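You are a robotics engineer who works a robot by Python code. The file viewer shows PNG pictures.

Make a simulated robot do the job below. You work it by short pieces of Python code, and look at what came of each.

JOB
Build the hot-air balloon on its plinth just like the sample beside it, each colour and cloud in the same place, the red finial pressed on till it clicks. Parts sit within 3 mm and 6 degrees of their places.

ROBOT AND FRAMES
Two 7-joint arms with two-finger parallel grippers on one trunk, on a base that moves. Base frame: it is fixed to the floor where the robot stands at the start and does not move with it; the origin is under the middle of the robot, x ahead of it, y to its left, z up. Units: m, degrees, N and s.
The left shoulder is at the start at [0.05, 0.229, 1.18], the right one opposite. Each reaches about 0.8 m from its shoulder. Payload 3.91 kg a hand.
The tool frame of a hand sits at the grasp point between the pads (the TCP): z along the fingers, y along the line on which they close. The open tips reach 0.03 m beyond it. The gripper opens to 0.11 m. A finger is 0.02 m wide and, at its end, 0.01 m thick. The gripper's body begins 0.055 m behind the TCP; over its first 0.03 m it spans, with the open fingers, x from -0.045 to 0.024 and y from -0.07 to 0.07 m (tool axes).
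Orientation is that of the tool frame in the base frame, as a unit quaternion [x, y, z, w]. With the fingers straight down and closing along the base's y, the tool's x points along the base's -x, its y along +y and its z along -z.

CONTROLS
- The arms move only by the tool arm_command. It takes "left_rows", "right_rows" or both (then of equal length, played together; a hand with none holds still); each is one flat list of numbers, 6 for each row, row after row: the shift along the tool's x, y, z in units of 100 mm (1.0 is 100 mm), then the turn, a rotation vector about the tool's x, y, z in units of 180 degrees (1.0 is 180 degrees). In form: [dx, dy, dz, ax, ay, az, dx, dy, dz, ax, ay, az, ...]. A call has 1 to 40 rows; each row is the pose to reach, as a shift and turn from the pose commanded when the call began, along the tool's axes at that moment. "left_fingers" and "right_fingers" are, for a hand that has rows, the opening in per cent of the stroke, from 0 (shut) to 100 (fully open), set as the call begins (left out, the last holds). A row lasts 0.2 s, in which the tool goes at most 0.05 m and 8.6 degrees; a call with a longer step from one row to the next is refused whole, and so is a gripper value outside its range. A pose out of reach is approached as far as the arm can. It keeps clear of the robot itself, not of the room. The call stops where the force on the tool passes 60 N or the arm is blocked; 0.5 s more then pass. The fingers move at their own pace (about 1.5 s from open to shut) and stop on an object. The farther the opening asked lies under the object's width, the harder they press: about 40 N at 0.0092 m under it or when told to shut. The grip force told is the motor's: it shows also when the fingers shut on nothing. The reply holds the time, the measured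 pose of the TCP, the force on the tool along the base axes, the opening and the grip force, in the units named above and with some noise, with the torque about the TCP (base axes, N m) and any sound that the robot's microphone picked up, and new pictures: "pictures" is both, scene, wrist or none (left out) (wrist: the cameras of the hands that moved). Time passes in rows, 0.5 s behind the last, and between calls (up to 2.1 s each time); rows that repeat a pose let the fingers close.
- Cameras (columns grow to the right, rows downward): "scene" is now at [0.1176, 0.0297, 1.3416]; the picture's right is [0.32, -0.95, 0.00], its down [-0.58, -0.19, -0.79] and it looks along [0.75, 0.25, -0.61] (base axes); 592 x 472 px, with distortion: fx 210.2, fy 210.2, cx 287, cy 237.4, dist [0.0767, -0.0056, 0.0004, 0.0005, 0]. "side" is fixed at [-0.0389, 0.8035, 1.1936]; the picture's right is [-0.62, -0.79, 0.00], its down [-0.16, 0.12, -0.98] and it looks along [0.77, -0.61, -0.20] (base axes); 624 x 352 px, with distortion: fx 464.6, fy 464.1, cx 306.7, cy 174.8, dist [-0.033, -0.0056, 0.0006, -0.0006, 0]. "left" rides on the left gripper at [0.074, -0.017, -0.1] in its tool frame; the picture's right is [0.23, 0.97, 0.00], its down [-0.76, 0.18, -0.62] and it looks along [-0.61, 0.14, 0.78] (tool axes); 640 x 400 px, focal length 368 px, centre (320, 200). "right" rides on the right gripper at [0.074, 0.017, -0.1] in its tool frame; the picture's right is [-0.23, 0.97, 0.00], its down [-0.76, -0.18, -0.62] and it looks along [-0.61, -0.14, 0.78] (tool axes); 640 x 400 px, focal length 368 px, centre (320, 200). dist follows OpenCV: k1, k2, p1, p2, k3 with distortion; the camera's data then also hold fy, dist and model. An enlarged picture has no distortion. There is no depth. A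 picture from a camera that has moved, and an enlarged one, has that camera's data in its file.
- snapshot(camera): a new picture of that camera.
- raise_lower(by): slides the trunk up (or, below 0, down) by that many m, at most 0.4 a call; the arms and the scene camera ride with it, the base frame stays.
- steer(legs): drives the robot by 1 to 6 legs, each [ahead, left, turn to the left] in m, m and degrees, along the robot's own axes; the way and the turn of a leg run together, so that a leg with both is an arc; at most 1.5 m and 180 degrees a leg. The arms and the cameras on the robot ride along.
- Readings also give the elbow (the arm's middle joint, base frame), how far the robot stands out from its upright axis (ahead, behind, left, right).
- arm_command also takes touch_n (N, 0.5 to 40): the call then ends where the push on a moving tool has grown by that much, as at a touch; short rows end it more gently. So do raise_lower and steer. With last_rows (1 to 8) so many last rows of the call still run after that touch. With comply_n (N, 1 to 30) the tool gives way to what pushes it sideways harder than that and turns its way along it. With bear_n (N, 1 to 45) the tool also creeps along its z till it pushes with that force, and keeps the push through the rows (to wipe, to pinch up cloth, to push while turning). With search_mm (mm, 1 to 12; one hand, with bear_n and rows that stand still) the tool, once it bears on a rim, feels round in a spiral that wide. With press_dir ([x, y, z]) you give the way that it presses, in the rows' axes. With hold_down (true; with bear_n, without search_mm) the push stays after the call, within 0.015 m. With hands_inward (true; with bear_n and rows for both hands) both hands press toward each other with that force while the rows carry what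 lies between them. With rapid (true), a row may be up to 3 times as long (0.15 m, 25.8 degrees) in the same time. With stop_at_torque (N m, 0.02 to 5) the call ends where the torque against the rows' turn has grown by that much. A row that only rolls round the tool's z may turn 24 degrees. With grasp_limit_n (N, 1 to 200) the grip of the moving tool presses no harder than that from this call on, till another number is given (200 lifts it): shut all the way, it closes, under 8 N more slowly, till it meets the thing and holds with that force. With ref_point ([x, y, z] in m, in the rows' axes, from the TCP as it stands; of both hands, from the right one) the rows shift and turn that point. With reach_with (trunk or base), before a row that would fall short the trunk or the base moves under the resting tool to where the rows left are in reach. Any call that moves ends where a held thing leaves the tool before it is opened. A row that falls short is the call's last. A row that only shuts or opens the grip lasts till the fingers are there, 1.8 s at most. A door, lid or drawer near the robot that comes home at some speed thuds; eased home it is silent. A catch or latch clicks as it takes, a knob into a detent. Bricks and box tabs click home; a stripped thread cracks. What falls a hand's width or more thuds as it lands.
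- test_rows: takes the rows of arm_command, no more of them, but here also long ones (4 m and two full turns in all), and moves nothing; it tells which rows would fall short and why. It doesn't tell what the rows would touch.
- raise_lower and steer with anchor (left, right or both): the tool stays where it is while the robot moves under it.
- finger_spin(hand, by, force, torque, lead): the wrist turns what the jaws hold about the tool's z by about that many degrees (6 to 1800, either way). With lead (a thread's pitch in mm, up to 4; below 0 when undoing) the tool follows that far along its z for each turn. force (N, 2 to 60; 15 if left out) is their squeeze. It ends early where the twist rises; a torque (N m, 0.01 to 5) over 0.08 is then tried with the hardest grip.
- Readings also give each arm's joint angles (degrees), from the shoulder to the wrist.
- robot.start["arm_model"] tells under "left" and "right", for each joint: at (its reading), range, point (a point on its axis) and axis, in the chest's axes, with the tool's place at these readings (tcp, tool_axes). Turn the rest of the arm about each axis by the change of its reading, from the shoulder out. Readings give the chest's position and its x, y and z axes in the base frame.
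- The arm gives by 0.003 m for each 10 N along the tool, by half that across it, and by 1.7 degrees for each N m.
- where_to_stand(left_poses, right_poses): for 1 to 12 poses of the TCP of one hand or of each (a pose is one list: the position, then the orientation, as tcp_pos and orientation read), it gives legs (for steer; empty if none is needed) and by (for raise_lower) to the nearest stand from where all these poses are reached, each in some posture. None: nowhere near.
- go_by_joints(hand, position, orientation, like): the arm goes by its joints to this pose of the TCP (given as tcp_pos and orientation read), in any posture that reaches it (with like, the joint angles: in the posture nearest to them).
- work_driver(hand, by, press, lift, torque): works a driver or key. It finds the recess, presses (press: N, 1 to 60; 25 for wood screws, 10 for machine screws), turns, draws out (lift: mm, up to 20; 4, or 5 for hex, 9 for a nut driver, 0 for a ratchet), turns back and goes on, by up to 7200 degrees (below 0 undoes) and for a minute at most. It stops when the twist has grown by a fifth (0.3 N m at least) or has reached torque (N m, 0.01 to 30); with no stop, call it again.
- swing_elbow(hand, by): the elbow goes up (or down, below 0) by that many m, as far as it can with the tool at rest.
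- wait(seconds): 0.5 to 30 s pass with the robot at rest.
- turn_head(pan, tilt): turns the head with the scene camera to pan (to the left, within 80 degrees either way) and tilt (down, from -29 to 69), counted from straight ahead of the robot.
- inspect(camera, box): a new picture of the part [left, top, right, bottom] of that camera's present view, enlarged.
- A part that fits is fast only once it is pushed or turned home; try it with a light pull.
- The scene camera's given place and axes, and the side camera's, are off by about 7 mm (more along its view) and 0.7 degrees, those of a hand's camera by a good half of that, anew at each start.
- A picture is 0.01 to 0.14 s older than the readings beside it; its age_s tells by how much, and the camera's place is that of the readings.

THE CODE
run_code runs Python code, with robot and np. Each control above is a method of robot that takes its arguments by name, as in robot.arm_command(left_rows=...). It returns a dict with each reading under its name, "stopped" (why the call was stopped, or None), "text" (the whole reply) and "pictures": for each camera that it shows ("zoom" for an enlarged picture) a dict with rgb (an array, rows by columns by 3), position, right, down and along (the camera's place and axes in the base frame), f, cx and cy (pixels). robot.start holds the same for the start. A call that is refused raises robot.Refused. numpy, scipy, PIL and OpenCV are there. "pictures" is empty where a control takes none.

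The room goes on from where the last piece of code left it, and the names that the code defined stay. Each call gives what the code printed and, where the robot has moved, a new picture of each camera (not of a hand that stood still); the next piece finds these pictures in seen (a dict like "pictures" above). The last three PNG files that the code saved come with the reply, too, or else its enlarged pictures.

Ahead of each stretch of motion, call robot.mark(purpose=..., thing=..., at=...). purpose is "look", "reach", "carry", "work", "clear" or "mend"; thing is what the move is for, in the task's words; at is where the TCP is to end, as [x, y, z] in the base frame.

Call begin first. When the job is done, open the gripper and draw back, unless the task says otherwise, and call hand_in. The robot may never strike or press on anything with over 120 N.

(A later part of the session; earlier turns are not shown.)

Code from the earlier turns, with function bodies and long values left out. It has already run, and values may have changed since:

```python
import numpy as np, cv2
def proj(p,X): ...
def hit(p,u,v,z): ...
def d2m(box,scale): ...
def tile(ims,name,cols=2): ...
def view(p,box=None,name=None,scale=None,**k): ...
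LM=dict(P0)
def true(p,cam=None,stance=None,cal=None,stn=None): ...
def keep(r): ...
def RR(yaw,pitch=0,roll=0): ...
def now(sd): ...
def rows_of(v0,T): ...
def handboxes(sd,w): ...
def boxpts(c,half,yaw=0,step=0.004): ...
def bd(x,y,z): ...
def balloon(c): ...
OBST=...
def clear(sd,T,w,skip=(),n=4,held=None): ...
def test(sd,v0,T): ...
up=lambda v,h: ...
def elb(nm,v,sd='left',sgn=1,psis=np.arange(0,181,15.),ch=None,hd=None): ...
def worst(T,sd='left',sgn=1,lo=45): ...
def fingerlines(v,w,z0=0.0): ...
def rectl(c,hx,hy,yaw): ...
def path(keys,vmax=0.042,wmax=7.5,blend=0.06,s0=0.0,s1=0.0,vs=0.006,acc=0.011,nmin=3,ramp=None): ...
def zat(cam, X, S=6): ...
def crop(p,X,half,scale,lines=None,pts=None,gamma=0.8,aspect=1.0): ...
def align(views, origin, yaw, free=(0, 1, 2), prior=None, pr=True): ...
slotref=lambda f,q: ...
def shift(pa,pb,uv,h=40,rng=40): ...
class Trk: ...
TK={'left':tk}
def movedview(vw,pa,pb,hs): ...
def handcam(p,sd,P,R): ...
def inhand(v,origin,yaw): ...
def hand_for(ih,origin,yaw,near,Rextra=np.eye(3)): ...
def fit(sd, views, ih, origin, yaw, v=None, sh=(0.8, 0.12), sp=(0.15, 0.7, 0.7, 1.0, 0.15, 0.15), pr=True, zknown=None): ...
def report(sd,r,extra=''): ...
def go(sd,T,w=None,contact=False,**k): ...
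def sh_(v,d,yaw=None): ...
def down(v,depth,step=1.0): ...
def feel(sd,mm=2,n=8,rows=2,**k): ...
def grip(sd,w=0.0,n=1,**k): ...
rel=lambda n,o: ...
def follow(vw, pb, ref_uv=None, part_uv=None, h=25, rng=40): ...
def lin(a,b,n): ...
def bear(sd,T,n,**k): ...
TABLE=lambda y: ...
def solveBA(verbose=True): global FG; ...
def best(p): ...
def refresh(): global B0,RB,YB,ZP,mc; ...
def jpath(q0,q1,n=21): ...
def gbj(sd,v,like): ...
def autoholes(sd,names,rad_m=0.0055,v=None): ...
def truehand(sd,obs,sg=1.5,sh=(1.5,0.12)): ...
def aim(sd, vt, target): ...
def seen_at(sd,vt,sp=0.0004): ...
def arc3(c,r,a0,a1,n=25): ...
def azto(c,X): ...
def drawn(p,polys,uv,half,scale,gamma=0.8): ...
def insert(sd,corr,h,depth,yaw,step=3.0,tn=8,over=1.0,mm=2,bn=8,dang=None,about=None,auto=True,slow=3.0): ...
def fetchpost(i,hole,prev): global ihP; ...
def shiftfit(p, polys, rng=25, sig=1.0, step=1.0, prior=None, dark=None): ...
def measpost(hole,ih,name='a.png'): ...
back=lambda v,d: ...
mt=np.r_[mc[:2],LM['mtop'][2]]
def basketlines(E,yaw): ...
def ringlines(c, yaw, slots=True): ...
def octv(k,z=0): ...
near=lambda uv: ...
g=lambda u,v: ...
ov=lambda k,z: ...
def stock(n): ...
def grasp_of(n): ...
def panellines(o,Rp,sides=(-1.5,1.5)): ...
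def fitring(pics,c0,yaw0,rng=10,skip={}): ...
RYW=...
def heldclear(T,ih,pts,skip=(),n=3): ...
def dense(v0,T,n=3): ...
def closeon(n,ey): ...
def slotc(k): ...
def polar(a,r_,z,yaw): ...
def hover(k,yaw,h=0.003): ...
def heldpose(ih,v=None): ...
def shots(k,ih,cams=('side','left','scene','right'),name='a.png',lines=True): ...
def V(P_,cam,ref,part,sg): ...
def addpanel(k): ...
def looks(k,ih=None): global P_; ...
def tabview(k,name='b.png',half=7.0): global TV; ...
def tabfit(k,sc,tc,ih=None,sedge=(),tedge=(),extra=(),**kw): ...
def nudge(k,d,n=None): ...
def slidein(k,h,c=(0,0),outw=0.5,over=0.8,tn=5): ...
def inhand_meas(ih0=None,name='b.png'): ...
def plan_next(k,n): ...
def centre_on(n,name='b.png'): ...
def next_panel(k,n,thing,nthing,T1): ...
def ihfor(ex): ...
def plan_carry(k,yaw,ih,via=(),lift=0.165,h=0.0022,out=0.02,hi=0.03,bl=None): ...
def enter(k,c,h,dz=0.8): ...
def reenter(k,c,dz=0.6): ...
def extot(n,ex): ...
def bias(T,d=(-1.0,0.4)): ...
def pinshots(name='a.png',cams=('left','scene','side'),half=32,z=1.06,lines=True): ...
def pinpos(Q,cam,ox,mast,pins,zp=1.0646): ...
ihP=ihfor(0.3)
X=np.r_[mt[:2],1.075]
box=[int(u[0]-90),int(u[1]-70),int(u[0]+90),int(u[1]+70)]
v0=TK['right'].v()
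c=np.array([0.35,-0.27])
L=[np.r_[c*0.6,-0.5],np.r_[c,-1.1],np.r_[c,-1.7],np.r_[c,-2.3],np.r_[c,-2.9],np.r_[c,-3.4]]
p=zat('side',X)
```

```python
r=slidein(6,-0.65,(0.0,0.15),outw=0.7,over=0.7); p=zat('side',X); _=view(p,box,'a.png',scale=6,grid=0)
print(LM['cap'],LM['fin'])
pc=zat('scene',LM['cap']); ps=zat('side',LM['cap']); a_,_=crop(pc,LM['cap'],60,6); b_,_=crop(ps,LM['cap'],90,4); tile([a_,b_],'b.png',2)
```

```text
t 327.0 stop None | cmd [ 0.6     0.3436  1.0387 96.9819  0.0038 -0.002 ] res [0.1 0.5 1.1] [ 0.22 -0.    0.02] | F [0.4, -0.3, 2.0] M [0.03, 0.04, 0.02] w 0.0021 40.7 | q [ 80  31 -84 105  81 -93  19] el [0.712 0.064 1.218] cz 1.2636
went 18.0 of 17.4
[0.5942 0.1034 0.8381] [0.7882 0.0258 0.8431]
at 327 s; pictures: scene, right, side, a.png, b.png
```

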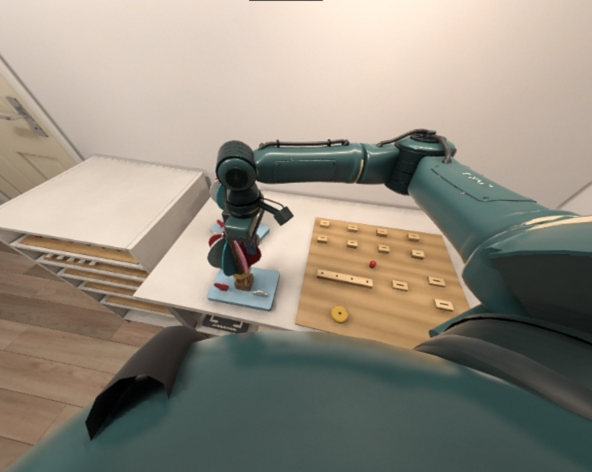

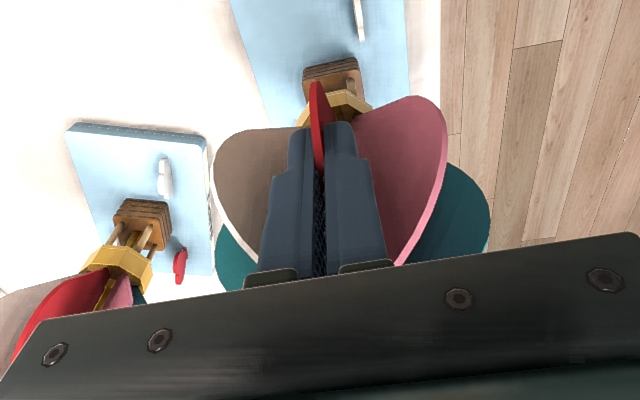

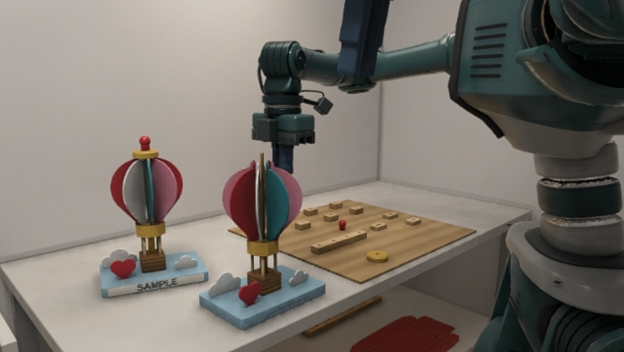

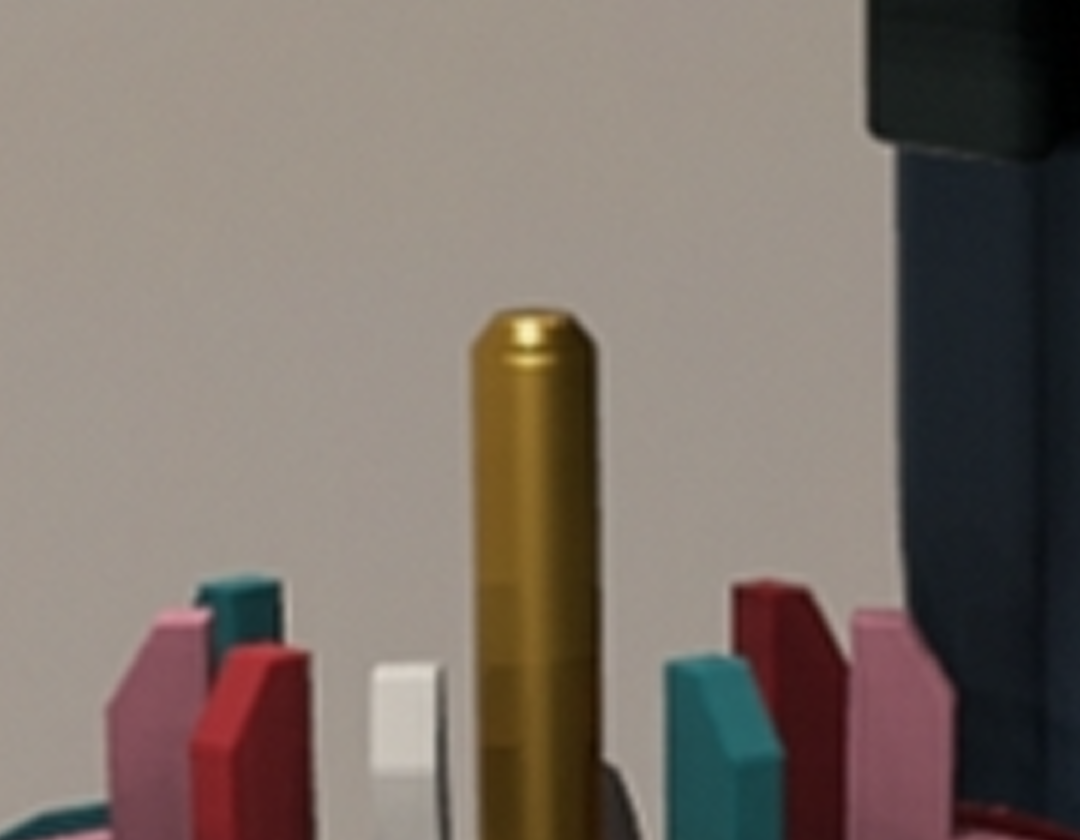

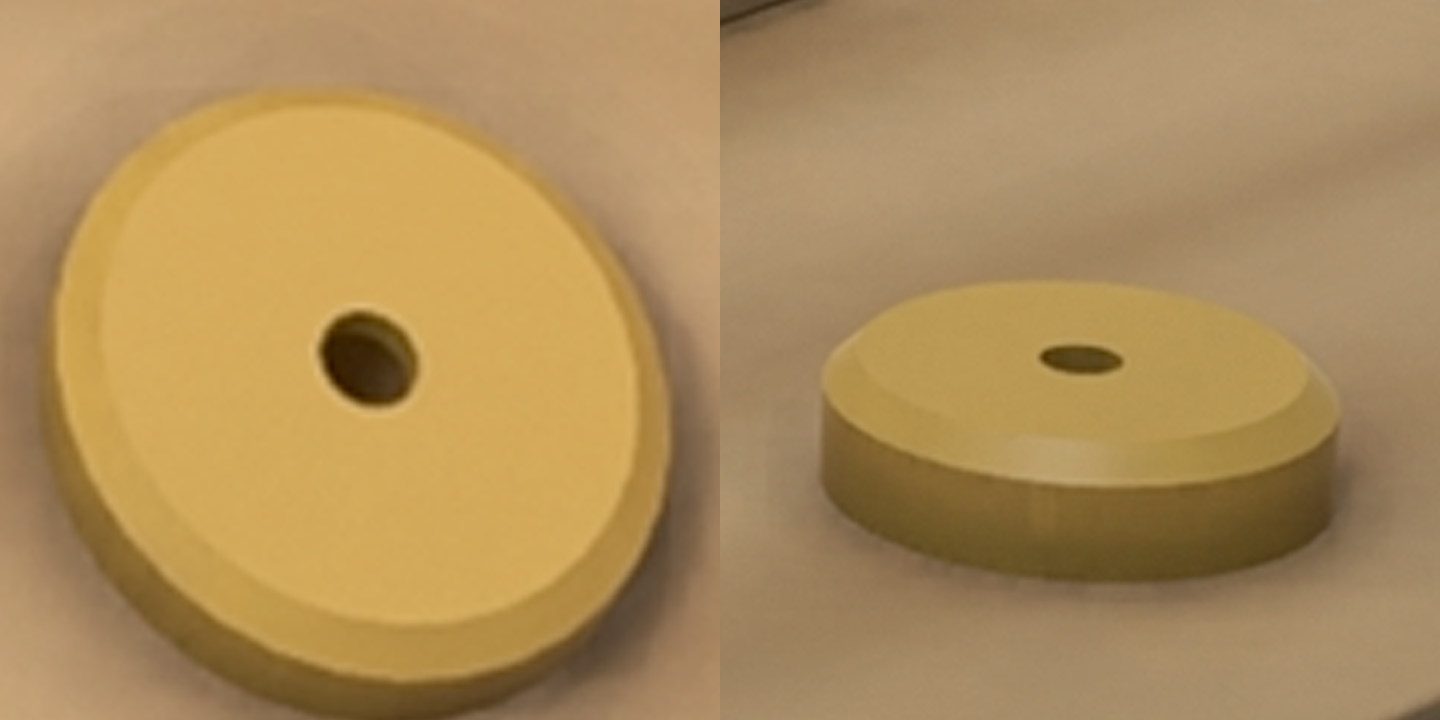

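```python
XS=np.array([0.80,0.511,1.07]); ps=zat('side',XS); c=true(ps); u=proj(c,XS)[0]; box=[int(u[0]-110),int(u[1]-100),int(u[0]+110),int(u[1]+70)]
_=view(ps,box,'a.png',scale=5,grid=0,gamma=0.7); print(box,u,(proj(c,XS+[0,0,0.001])[0]-u)*5)
print({k:np.round(v,4) for k,v in LM.items() if not k.startswith('g')})
```

```text
[203, 75, 423, 245] [313.0248 175.8139] [ -1.0061 -16.0686]
{'bFL': array([0.5336, 0.2131, 0.8244]), 'bFR': array([ 0.576 , -0.2448,  0.8243]), 'bBL': array([0.9711, 0.2528, 0.8244]), 'cap': array([0.5942, 0.1034, 0.8381]), 'bask': array([ 0.6752, -0.0452,  0.8562]), 'hBL': array([ 0.6854, -0.0282,  0.8562]), 'hBR': array([ 0.6923, -0.0554,  0.8562]), 'hFL': array([ 0.6583, -0.035 ,  0.8562]), 'hFR': array([ 0.6651, -0.0622,  0.8562]), 'fin': array([0.7882, 0.0258, 0.8431]), 'ring': array([0.7774, 0.1117, 0.8484]), 'p4t': array([0.715 , 0.039 , 0.8874]), 'p4b': array([0.7144, 0.039 , 0.8422]), 'p3b': array([0.7102, 0.0838, 0.8421]), 'p2b': array([0.7068, 0.1283, 0.8421]), 'p1b': array([0.7026, 0.1735, 0.8421]), 'p3t': array([0.7109, 0.0839, 0.8874]), 'p2t': array([0.7069, 0.1286, 0.8874]), 'p1t': array([0.7027, 0.1735, 0.8874]), 'slR': array([0.5744, 0.3283, 0.8397]), 'slBL': array([0.6233, 0.4506, 0.8397]), 'bBR': array([ 1.0128, -0.2039,  0.8244]), 'mtop': array([0.5959, 0.3891, 1.0791]), 'slFL': array([0.558 , 0.4403, 0.8397]), 'HbFL': array([ 0.774 , -0.1364,  0.8367]), 'HbFR': array([ 0.7776, -0.1761,  0.8369]), 'HhBL': array([ 0.7484, -0.033 ,  0.8368]), 'HhFL': array([ 0.725 , -0.0353,  0.8368]), 'HhFR': array([ 0.7285, -0.0752,  0.8368]), 'HsBL': array([ 0.7233, -0.1411,  0.8368]), 'HsFL': array([ 0.6995, -0.1432,  0.8368]), 'HsFR': array([ 0.7031, -0.183 ,  0.8369]), 'mBL': array([0.5992, 0.3955, 0.8397]), 'mFL': array([0.5912, 0.3946, 0.8398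]), 'mFR': array([0.593 , 0.3826, 0.8397]), 'mBR': array([0.6007, 0.3836, 0.8398])}
at 327 s; pictures: a.png
```

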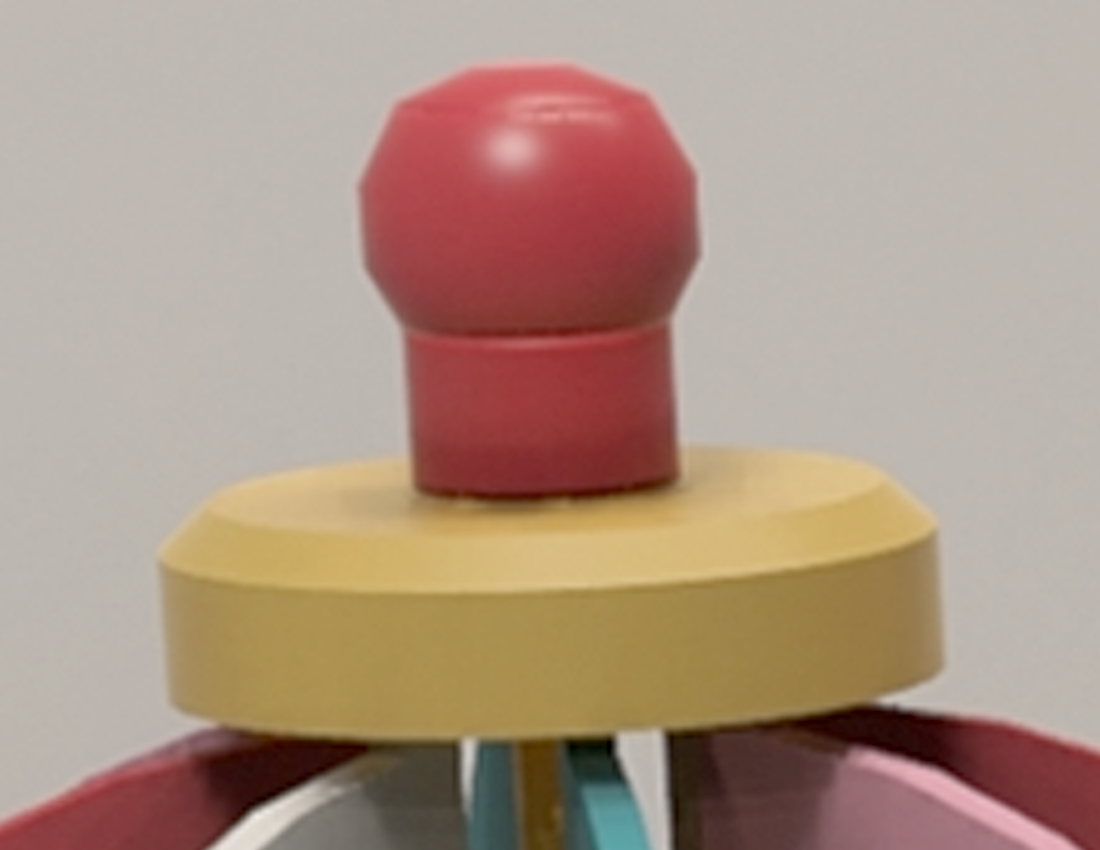

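```python
pc=zat('scene',LM['cap']); ps=zat('side',LM['cap']); a_,fa=crop(pc,LM['cap'],60,6); b_,fb=crop(ps,LM['cap'],90,4); tile([a_,b_],'b.png',2)
print(hit(true(pc),*fa(368,359),0.8366),hit(true(ps),*fb(361,360),0.8366))
addpanel(6); v0=TK['right'].v(); GC=np.array([0.5947,0.1032,0.857,97,0,0])
a=v0.copy(); a[2]=1.105
Ta=np.vstack([[v0]*3,path([v0,a],s0=0.01,vs=0.009,acc=0.014)])
Tb=path([a,a+[0,-0.06,0.015,0,0,0],up(GC,0.10),up(GC,0.012)],blend=[0.04,0.07],s1=0.01,vs=0.009,acc=0.014)
print(len(Ta),len(Tb),clear('right',dense(v0,Ta),0.012,n=4),clear('right',dense(a,Tb),0.064,n=8)); print(test('right',v0,np.vstack([Ta[3:],Tb,[GC]])))
```

```text
[0.5952 0.1029 0.8366] [0.5971 0.1004 0.8366]
9 14 ['pan6-finger 2', 'pan5-finger 6', 'pan7-finger 9', 'mast-rail 24'] ['cap-tip 9', 'board-tip 16', 'pan7-tip 30', 'pan5-tip 31', 'pan6-tip 38', 'pan0-tip 40', 'pan4-tip 42', 'mast-tip 44']
every row is in reach
at 327 s; pictures: scene, side, b.png
```

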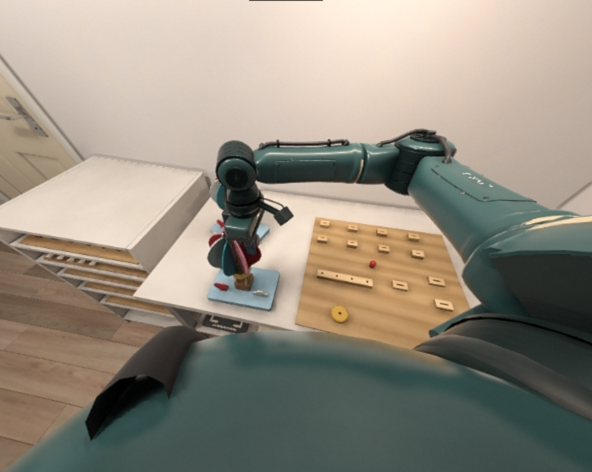

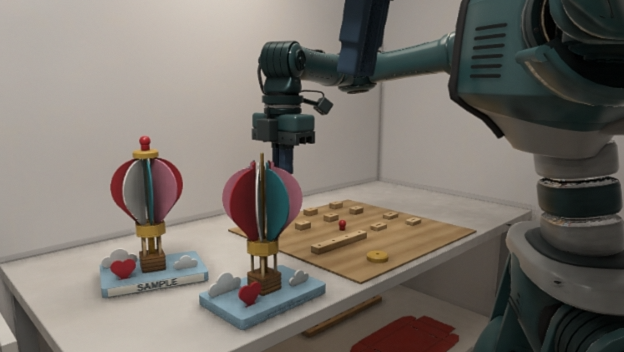

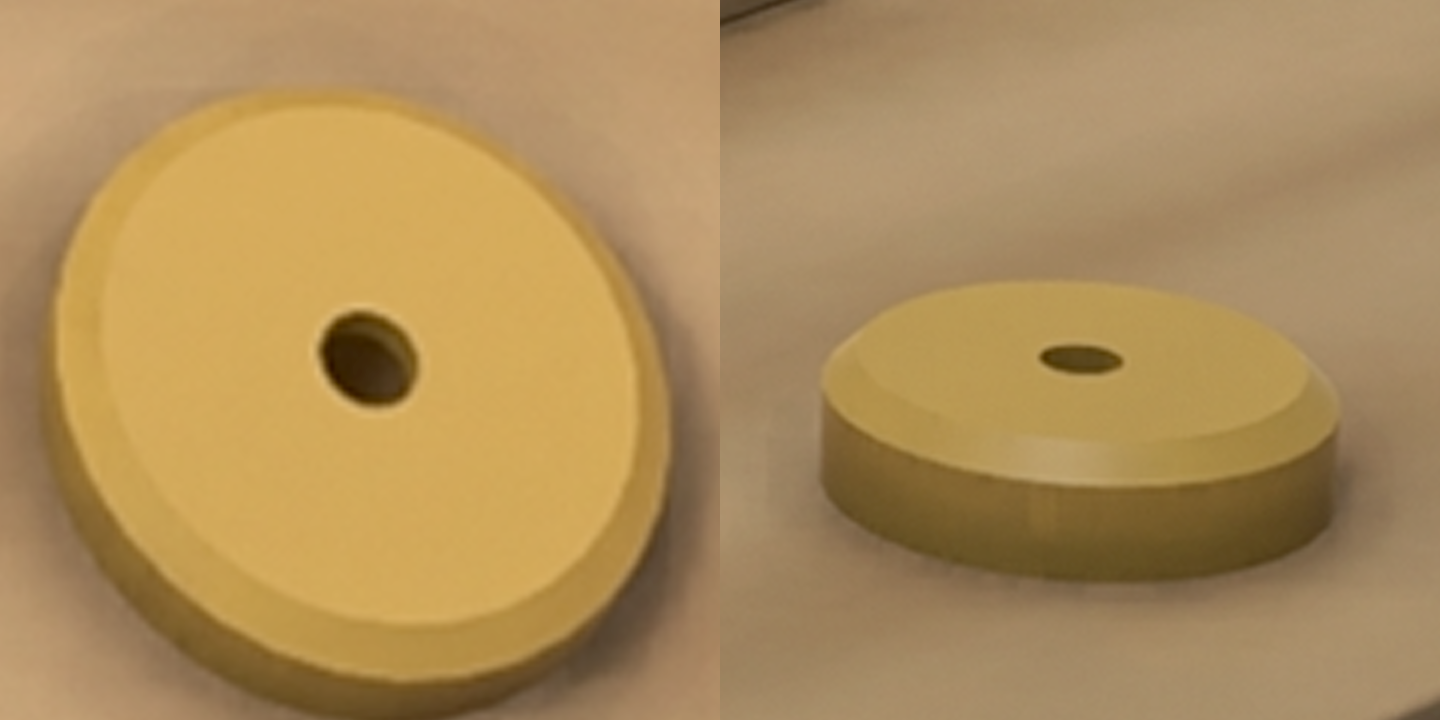

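```python
robot.mark(purpose='clear',thing='second red panel',at=[float(x) for x in a[:3]])
r=go('right',Ta,w=0.012); assert r['right_grip_width']>0.009
robot.mark(purpose='reach',thing='yellow cap',at=[float(x) for x in GC[:3]])
r=go('right',Tb,w=0.064)
v=TK['right'].v(); pr=zat('right',LM['cap'],2.5); cr=handcam(pr,'right',v[:3],RR(*v[3:]))
def capl(c0,R=np.eye(3)):
    t=np.linspace(0,2*np.pi,73); C=np.c_[np.cos(t),np.sin(t),0*t]
    return [c0+(C*r_+[0,0,z])@R.T for r_,z in [(0.00375,0),(0.020,0),(0.023,-0.003),(0.023,-0.012)]]
_=view(pr,name='a.png',scale=1.6,lines=[proj(cr,l) for l in capl(np.array([0.5947,0.1032,0.837]))],grid=0)
Q=pinshots('b.png',lines=False)
```

```text
t 329.4 stop None | cmd [ 0.5999  0.3435  1.1051 96.9821  0.0066 -0.0024] res [-0.3 -0.2  1.4] [ 0.18 -0.06 -0.01] | F [0.6, 1.1, -0.1] M [0.0, -0.01, -0.03] w 0.012 0.1 | q [  85   30  -79  106   88 -100   20] el [0.715 0.069 1.244] cz 1.2636
t 332.6 stop None | cmd [ 0.5947  0.1032  0.869  96.9995  0.0018 -0.0009] res [0.3 0.3 0.8] [ 0.2  -0.08 -0.04] | F [0.5, -0.1, -0.3] M [0.02, 0.0, 0.05] w 0.0641 0.0 | q [ 54  70 -99 130  50 -67  14] el [ 0.679 -0.155  1.187] cz 1.2628
at 333 s; pictures: scene, right, side, a.png, b.png
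```

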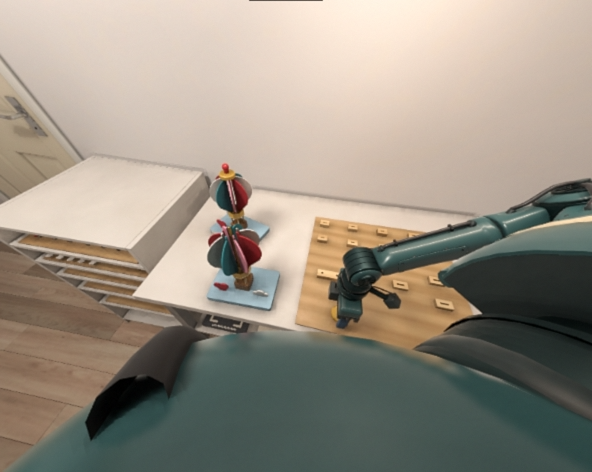

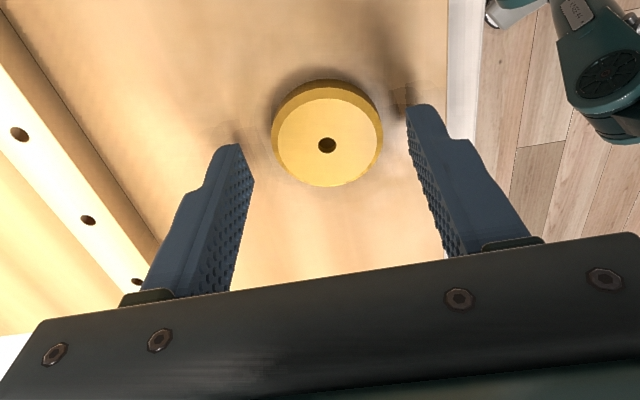

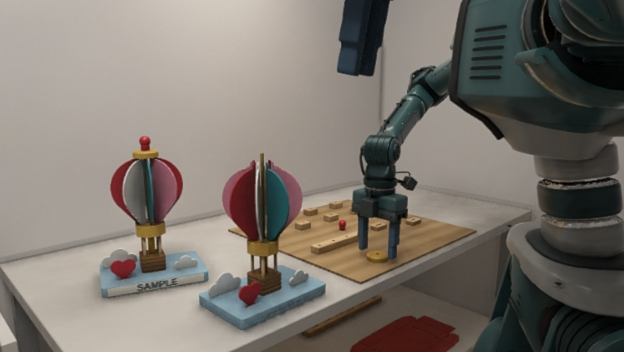

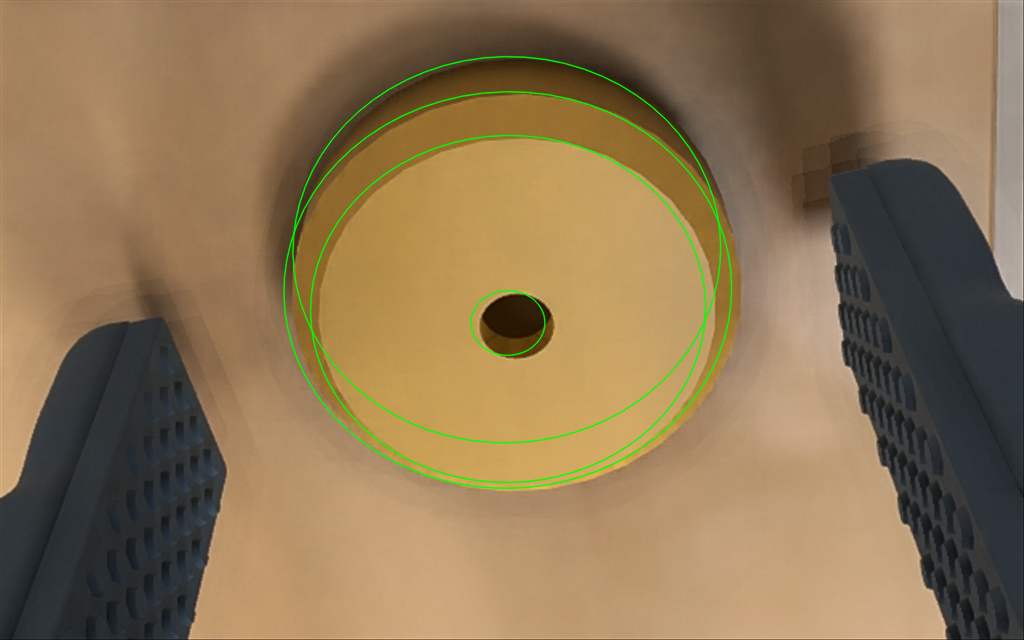

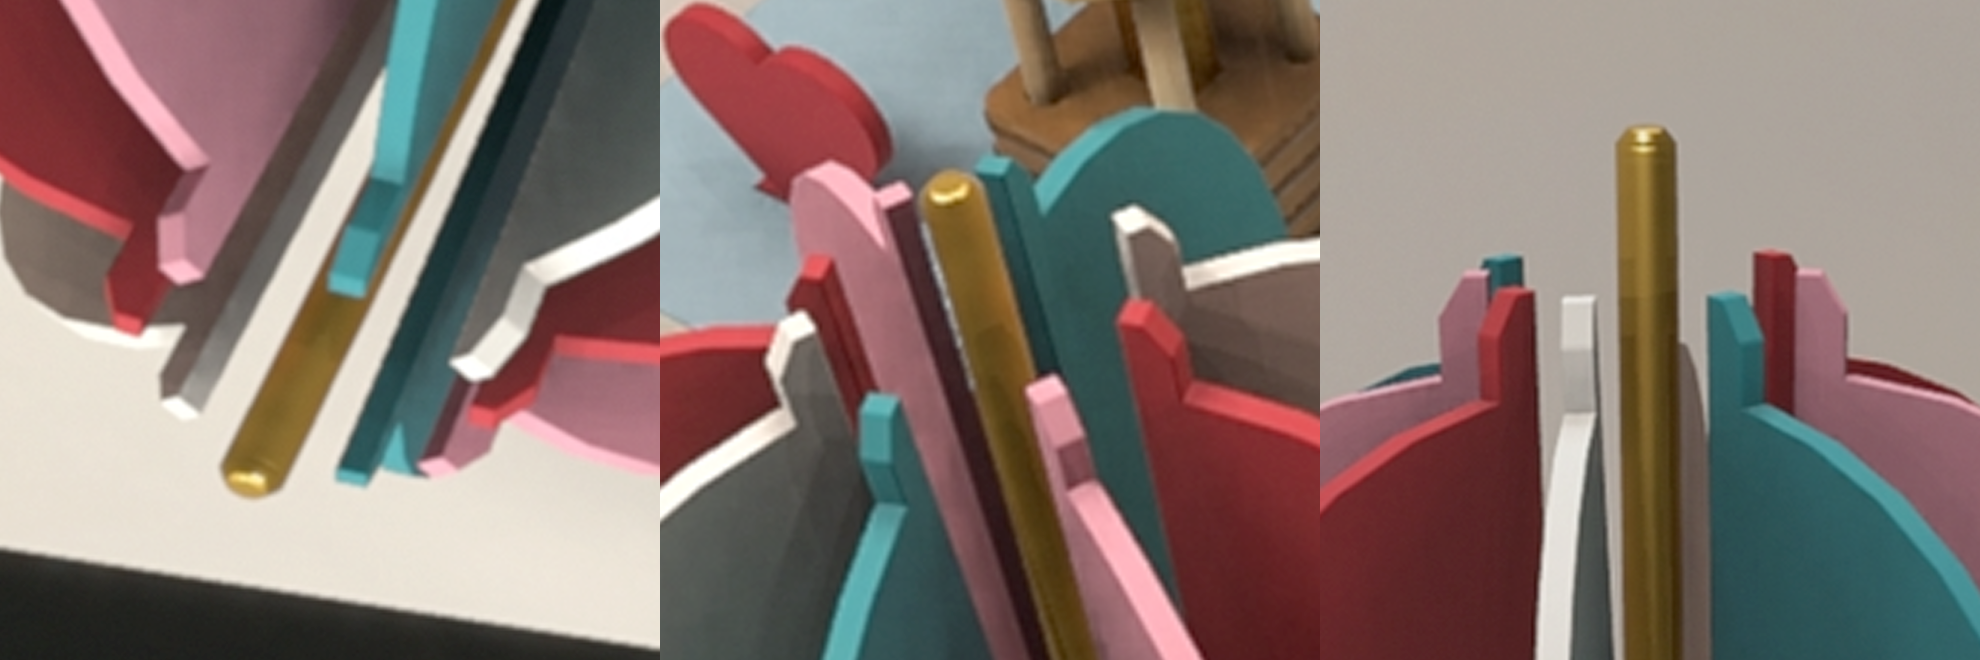

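```python
Xc=hit(cr,517/1.6,326/1.6,0.837); print(Xc)
G=np.array([Xc[0],Xc[1],0.8568,97,0,0]); G[:2]=v[:2]+0.85*(G[:2]-v[:2])
r=go('right',lin(v,G,4),touch_n=6)
r=grip('right',0.0,grasp_limit_n=40)
v=TK['right'].v(); pr=zat('right',LM['cap'],2.5); cr=handcam(pr,'right',v[:3],RR(*v[3:]))
_=view(pr,name='a.png',scale=1.6,lines=[proj(cr,l) for l in capl(np.array([v[0],v[1],0.837]))],grid=0)
ps=zat('side',LM['cap']); _=view(ps,name='b.png',scale=1.6,grid=0,gamma=0.7)
```

```text
[0.5938 0.1037 0.837 ]
t 333.7 stop None | cmd [ 0.594   0.1036  0.8568 96.999   0.0016 -0.0019] res [ 0.9 -0.2  0.2] [ 0.19 -0.11 -0.12] | F [0.0, -0.3, 0.0] M [-0.01, -0.03, 0.0] w 0.0641 0.0 | q [  53   68 -100  128   49  -66   15] el [ 0.679 -0.154  1.18 ] cz 1.2628
t 334.8 stop None | cmd [ 0.594   0.1036  0.8568 96.999   0.0016 -0.0019]  | F [-0.2, -0.2, 0.0] M [-0.03, 0.03, -0.02] w 0.0438 39.8 | q [  53   68 -100  128   49  -66   15] el [ 0.679 -0.154  1.18 ] cz 1.2628
at 335 s; pictures: scene, right, side, a.png, b.png
```

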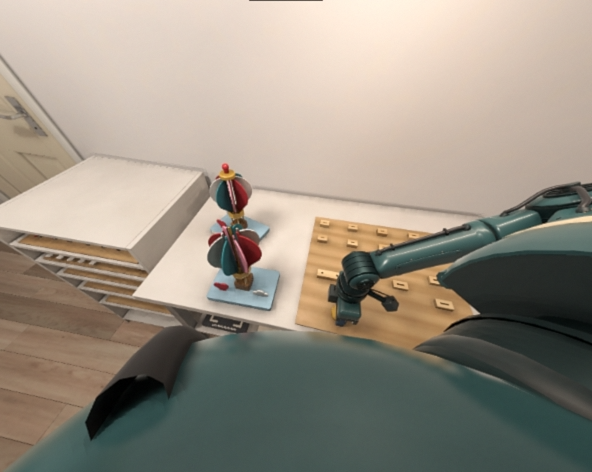

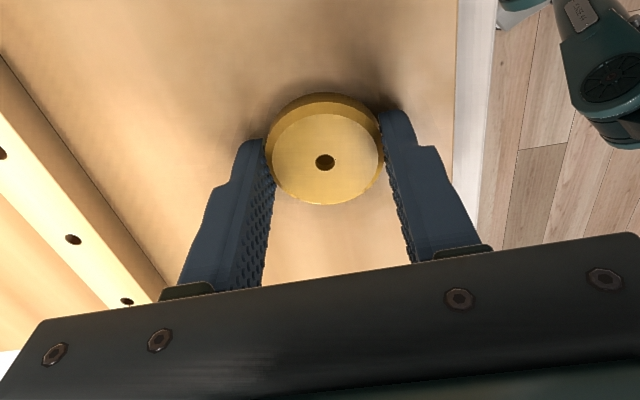

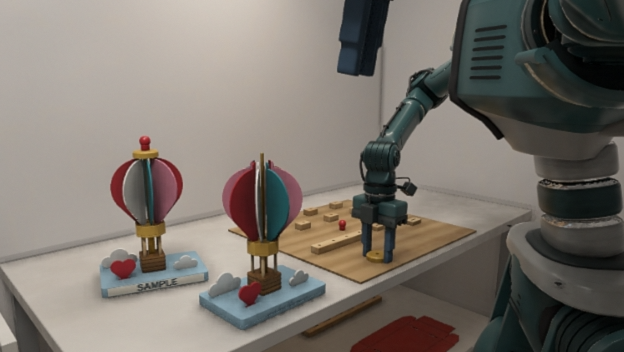

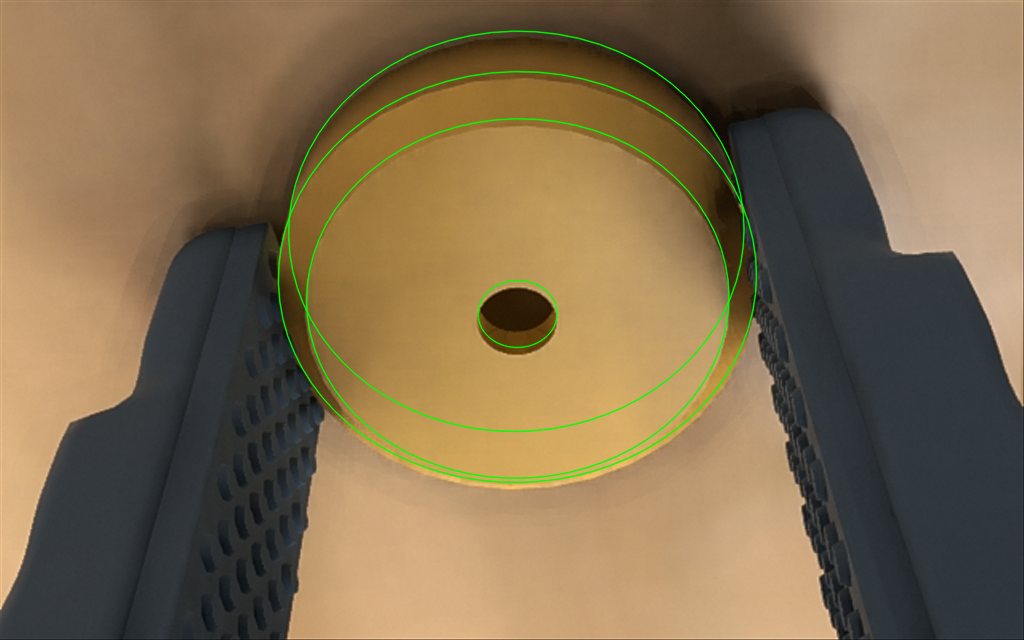

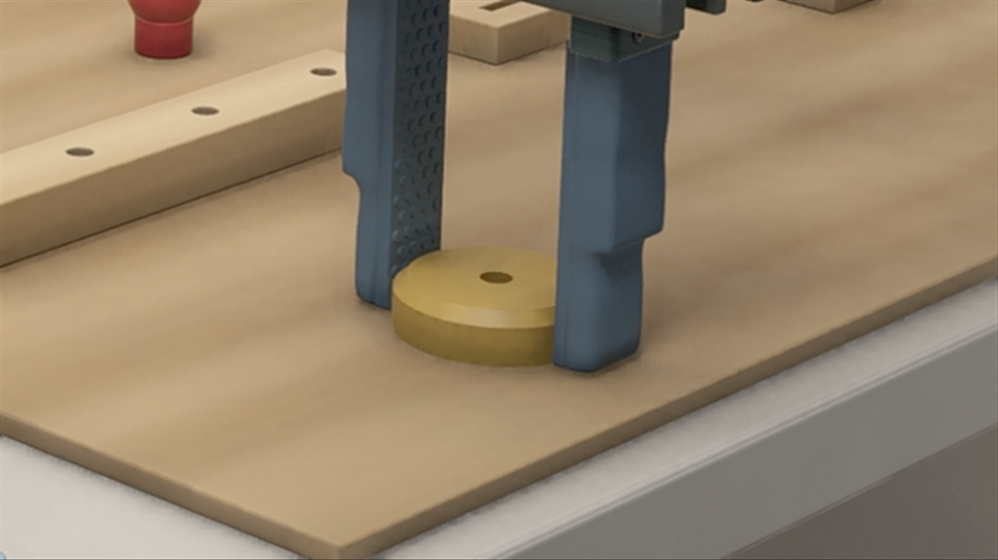

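```python
OBST.pop('cap',None)
Xc=hit(cr,517.5/1.6,321/1.6,0.837); ihC=inhand(v,Xc,97); print(ihC[0])
CP=np.vstack(capl(np.zeros(3))[1:])
H=hand_for(ihC,mt+[-0.0008,0.0002,0.012+0.006],97,97)
T=path([v,up(v,0.10),np.r_[mt[0],mt[1]-0.11,1.135,97,0,0],up(H,0.02),H],blend=[0.06,0.07,0.02],s0=0.005,s1=0.006,vs=0.006,acc=0.014)
D=dense(v,T); print(len(T),clear('right',D,0.046,n=5),heldclear(D[9:],ihC,CP,n=5)); tt=test('right',v,T); print(tt)
```

```text
[-0.0008 -0.0001  0.0198]
16 ['board-tip 5', 'mast-tip 20', 'pan0-tip 24', 'pan4-tip 25', 'pan1-tip 25'] ['mast 20', 'pan7 22', 'pan0 22', 'pan6 22', 'pan1 22']
every row is in reach
at 335 s; pictures: scene, side
```

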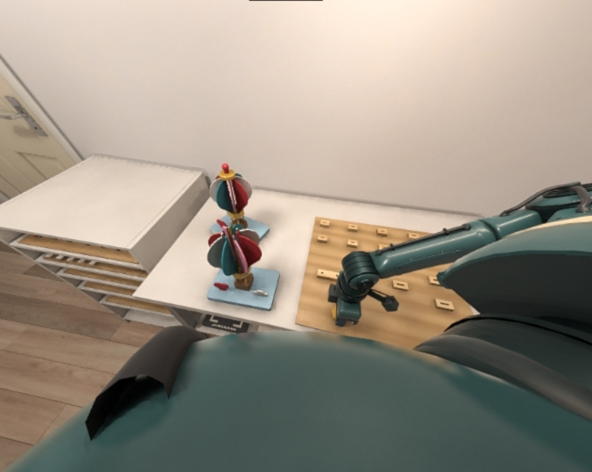

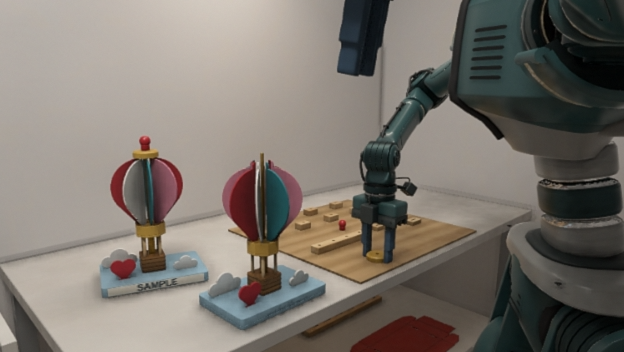

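```python
robot.mark(purpose='carry',thing='yellow cap',at=[float(H[0]),float(H[1]),float(H[2]-0.027)])
r=go('right',T)
def capshots(ih,name='a.png',lines=True,half=36,z=1.08,model=capl):
    X=np.r_[mt[:2],z]; ims=[]; Q={}; v=TK['right'].v(); o,Rp=heldpose(ih)
    for cam in ('side','left','scene','right'):
        p=zat(cam,X,{'left':4,'right':2.2}.get(cam,6) if half>25 else {'right':3.5}.get(cam,6)); c=handcam(p,'right',v[:3],RR(*v[3:])) if cam=='right' else true(p); ppm=p['f']/((X-c['position'])@c['along'])*1e-3; hf=int(half*ppm); u=proj(c,X)[0]; box=[int(u[0]-hf),int(u[1]-hf),int(u[0]+hf),int(u[1]+hf)]; scl=560/(2*hf)
        L=[proj(c,l) for l in model(o,Rp)]+[proj(c,np.array([mt+s_*0.003*c['right']-[0,0,z_] for s_,z_ in [(1,0.04),(1,0.002),(0.6,0),(-0.6,0),(-1,0.002),(-1,0.04)]]))] if lines else None
        ims.append(view(p,box,scale=scl,lines=L,gamma=0.8,grid=0)); Q[cam]=p; Q[cam+'f']=d2m(box,scl)
    tile(ims,name); return Q
capshots(ihC,'b.png'); P_=capshots(ihC,'a.png',False)
```

```text
t 338.4 stop None | cmd [ 0.5952  0.3885  1.1169 96.9972  0.002  -0.0028] res [ 0.9  0.9 -0.5] [ 0.13 -0.09 -0.08] | F [-0.8, -0.9, -0.6] M [-0.02, 0.02, -0.01] w 0.0438 39.4 | q [  87   22  -79   95   88 -100   18] el [0.702 0.113 1.253] cz 1.2667
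at 338 s; pictures: scene, right, side, b.png, a.png
```

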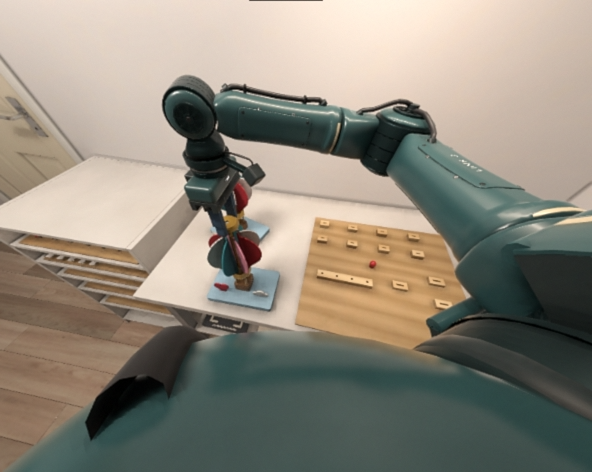

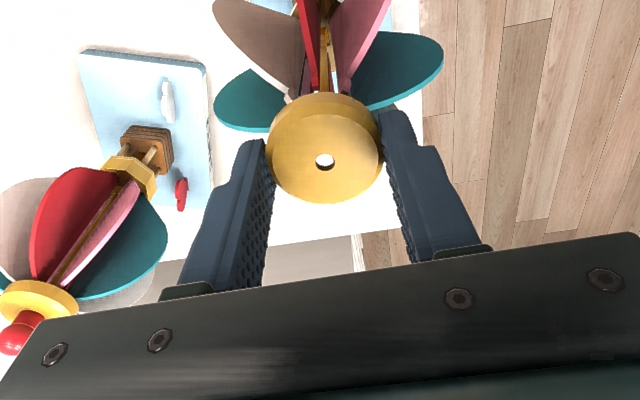

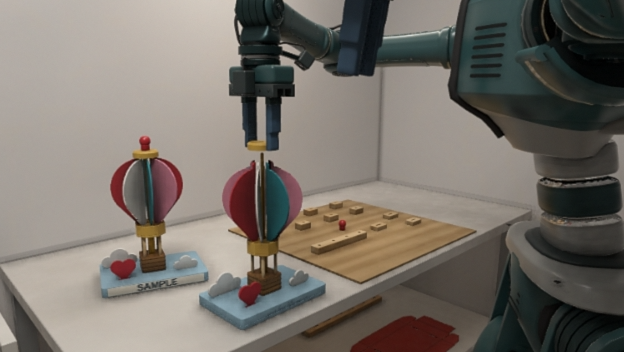

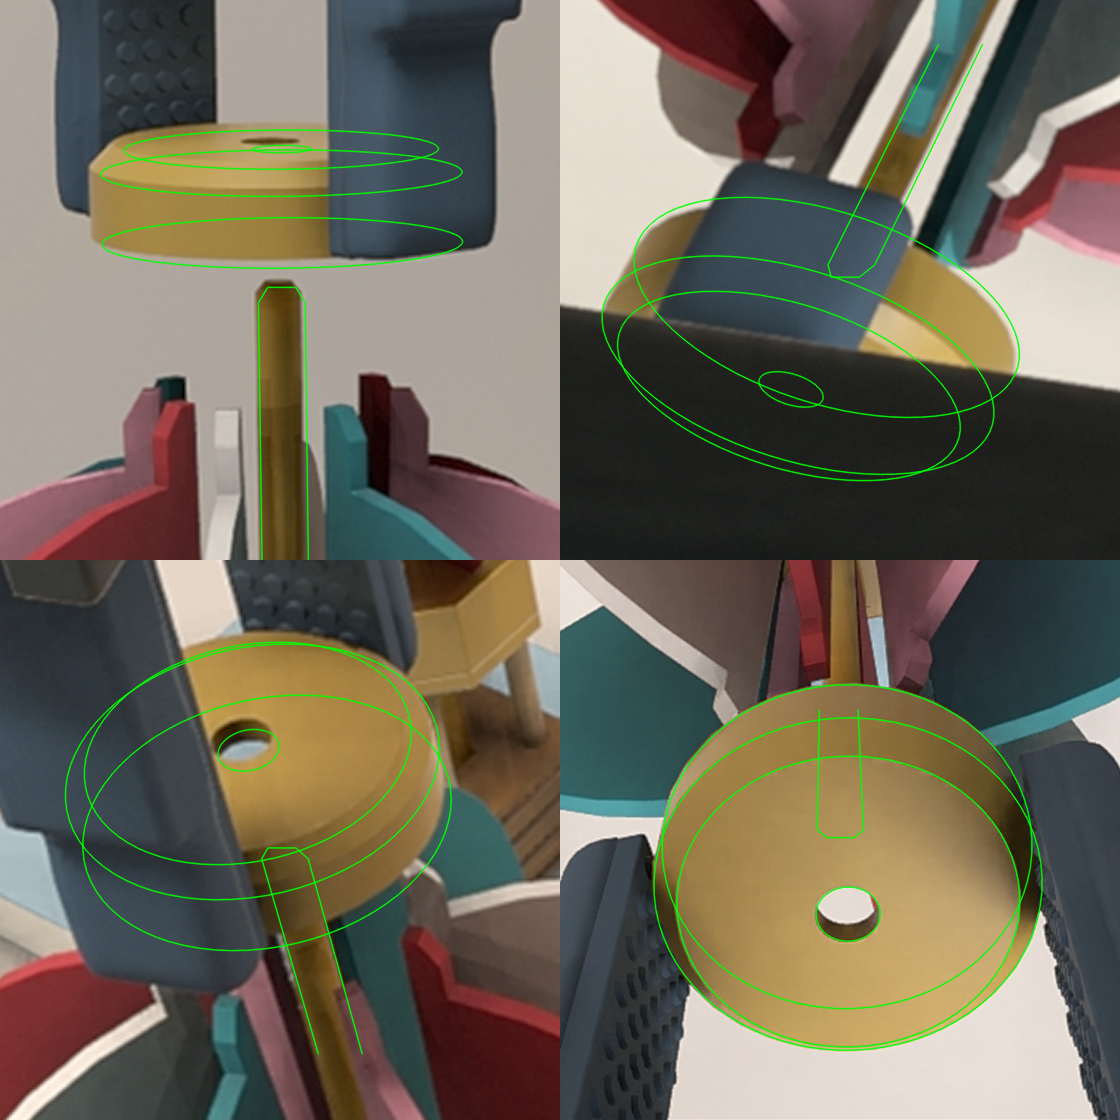

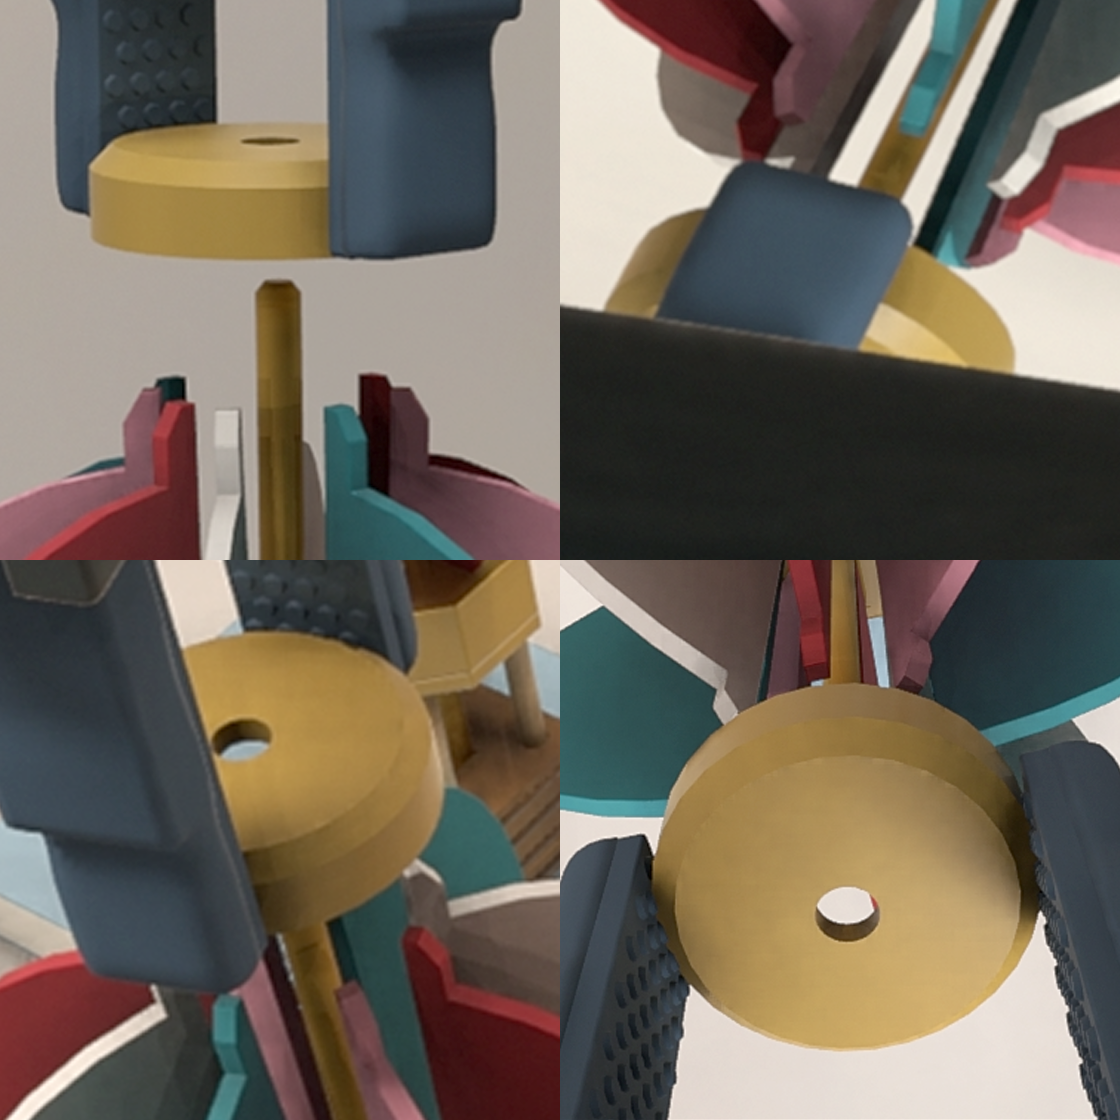

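```python
ML=[(0,0,0),(0,0,-60)]
vs=[V(P_,'side',[((0,0,0),(278,283)),(ML,(281.5,555))],[((0,0,0),(270.5,141))],0.7),
    V(P_,'scene',[(ML,(306,932))],[((0,0,0),(243,739))],1.0),
    V(P_,'right',[(ML,(846,675)),(ML,(843,570))],[((0,0,0),(847.5,914))],1.0),
    V(P_,'left',[(ML,(884,188))],[],1.0)]
d,ih2,vt=fit('right',vs[:3],ihC,mt,0,sp=(0.3,0.3,0.5,0.1,0.1,0.1),sh=(1.5,0.12))
d,ih2,vt=fit('right',vs[:2],ihC,mt,0,sp=(0.3,0.3,0.5,0.1,0.1,0.1),sh=(1.5,0.12))
```

```text
offset [ 0.38  0.74 18.35 -0.06 -0.05 97.  ] +- [0.25 0.26 0.27 0.17 0.17 0.16] | rms 0.36 max 0.9 hand [ 1.15  0.51  0.39 -0.   -0.07  0.  ] part [ 0.01  0.05  0.01 -0.    0.    0.  ]
offset [-0.27  1.01 18.44  0.   -0.   97.  ] +- [0.44 0.3  0.27 0.18 0.18 0.16] | rms 0.17 max 0.5 hand [ 0.46  0.76  0.44  0.   -0.   -0.  ] part [ 0.03 -0.02  0.05 -0.   -0.    0.  ]
at 338 s; pictures: none, as the robot has not moved
```

```python
v0=TK['right'].v(); c=np.array([-0.5,-0.5]); zs=[2,5,8.5,11.5,13.5,15,16.5,18.3,20,21,22,23,24,25,26,27,28,29,29.6]
r=go('right',[sh_(v0,[c[0],c[1],-z],0) for z in zs],touch_n=4,contact=True); print((v0[2]-TK['right'].v()[2])*1e3)
P_=capshots(ihC,'a.png',False,z=1.065)
```

```text
t 342.9 stop stopped in row 19 (right hand): the force on the tool changed by as much as was asked; the commanded pose now lies on the row's line, as far along as the tool got | cmd [ 0.5947  0.388   1.0888 96.9961  0.0028 -0.0042] res [ 0.2 -0.  -0.2] [ 0.08 -0.11 -0.11] | F [0.0, 0.0, 0.6] M [-0.01, -0.02, 0.02] w 0.0438 39.6 | q [ 84  22 -81  96  86 -97  18] el [0.7   0.108 1.24 ] cz 1.2677
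  >> ["stopped in row 19 (right hand): the force on the tool changed by as much as was asked; the commanded pose now lies on the row's line, as far along as the tool got"]
28.150524001532506
at 343 s; pictures: scene, right, side, a.png
```

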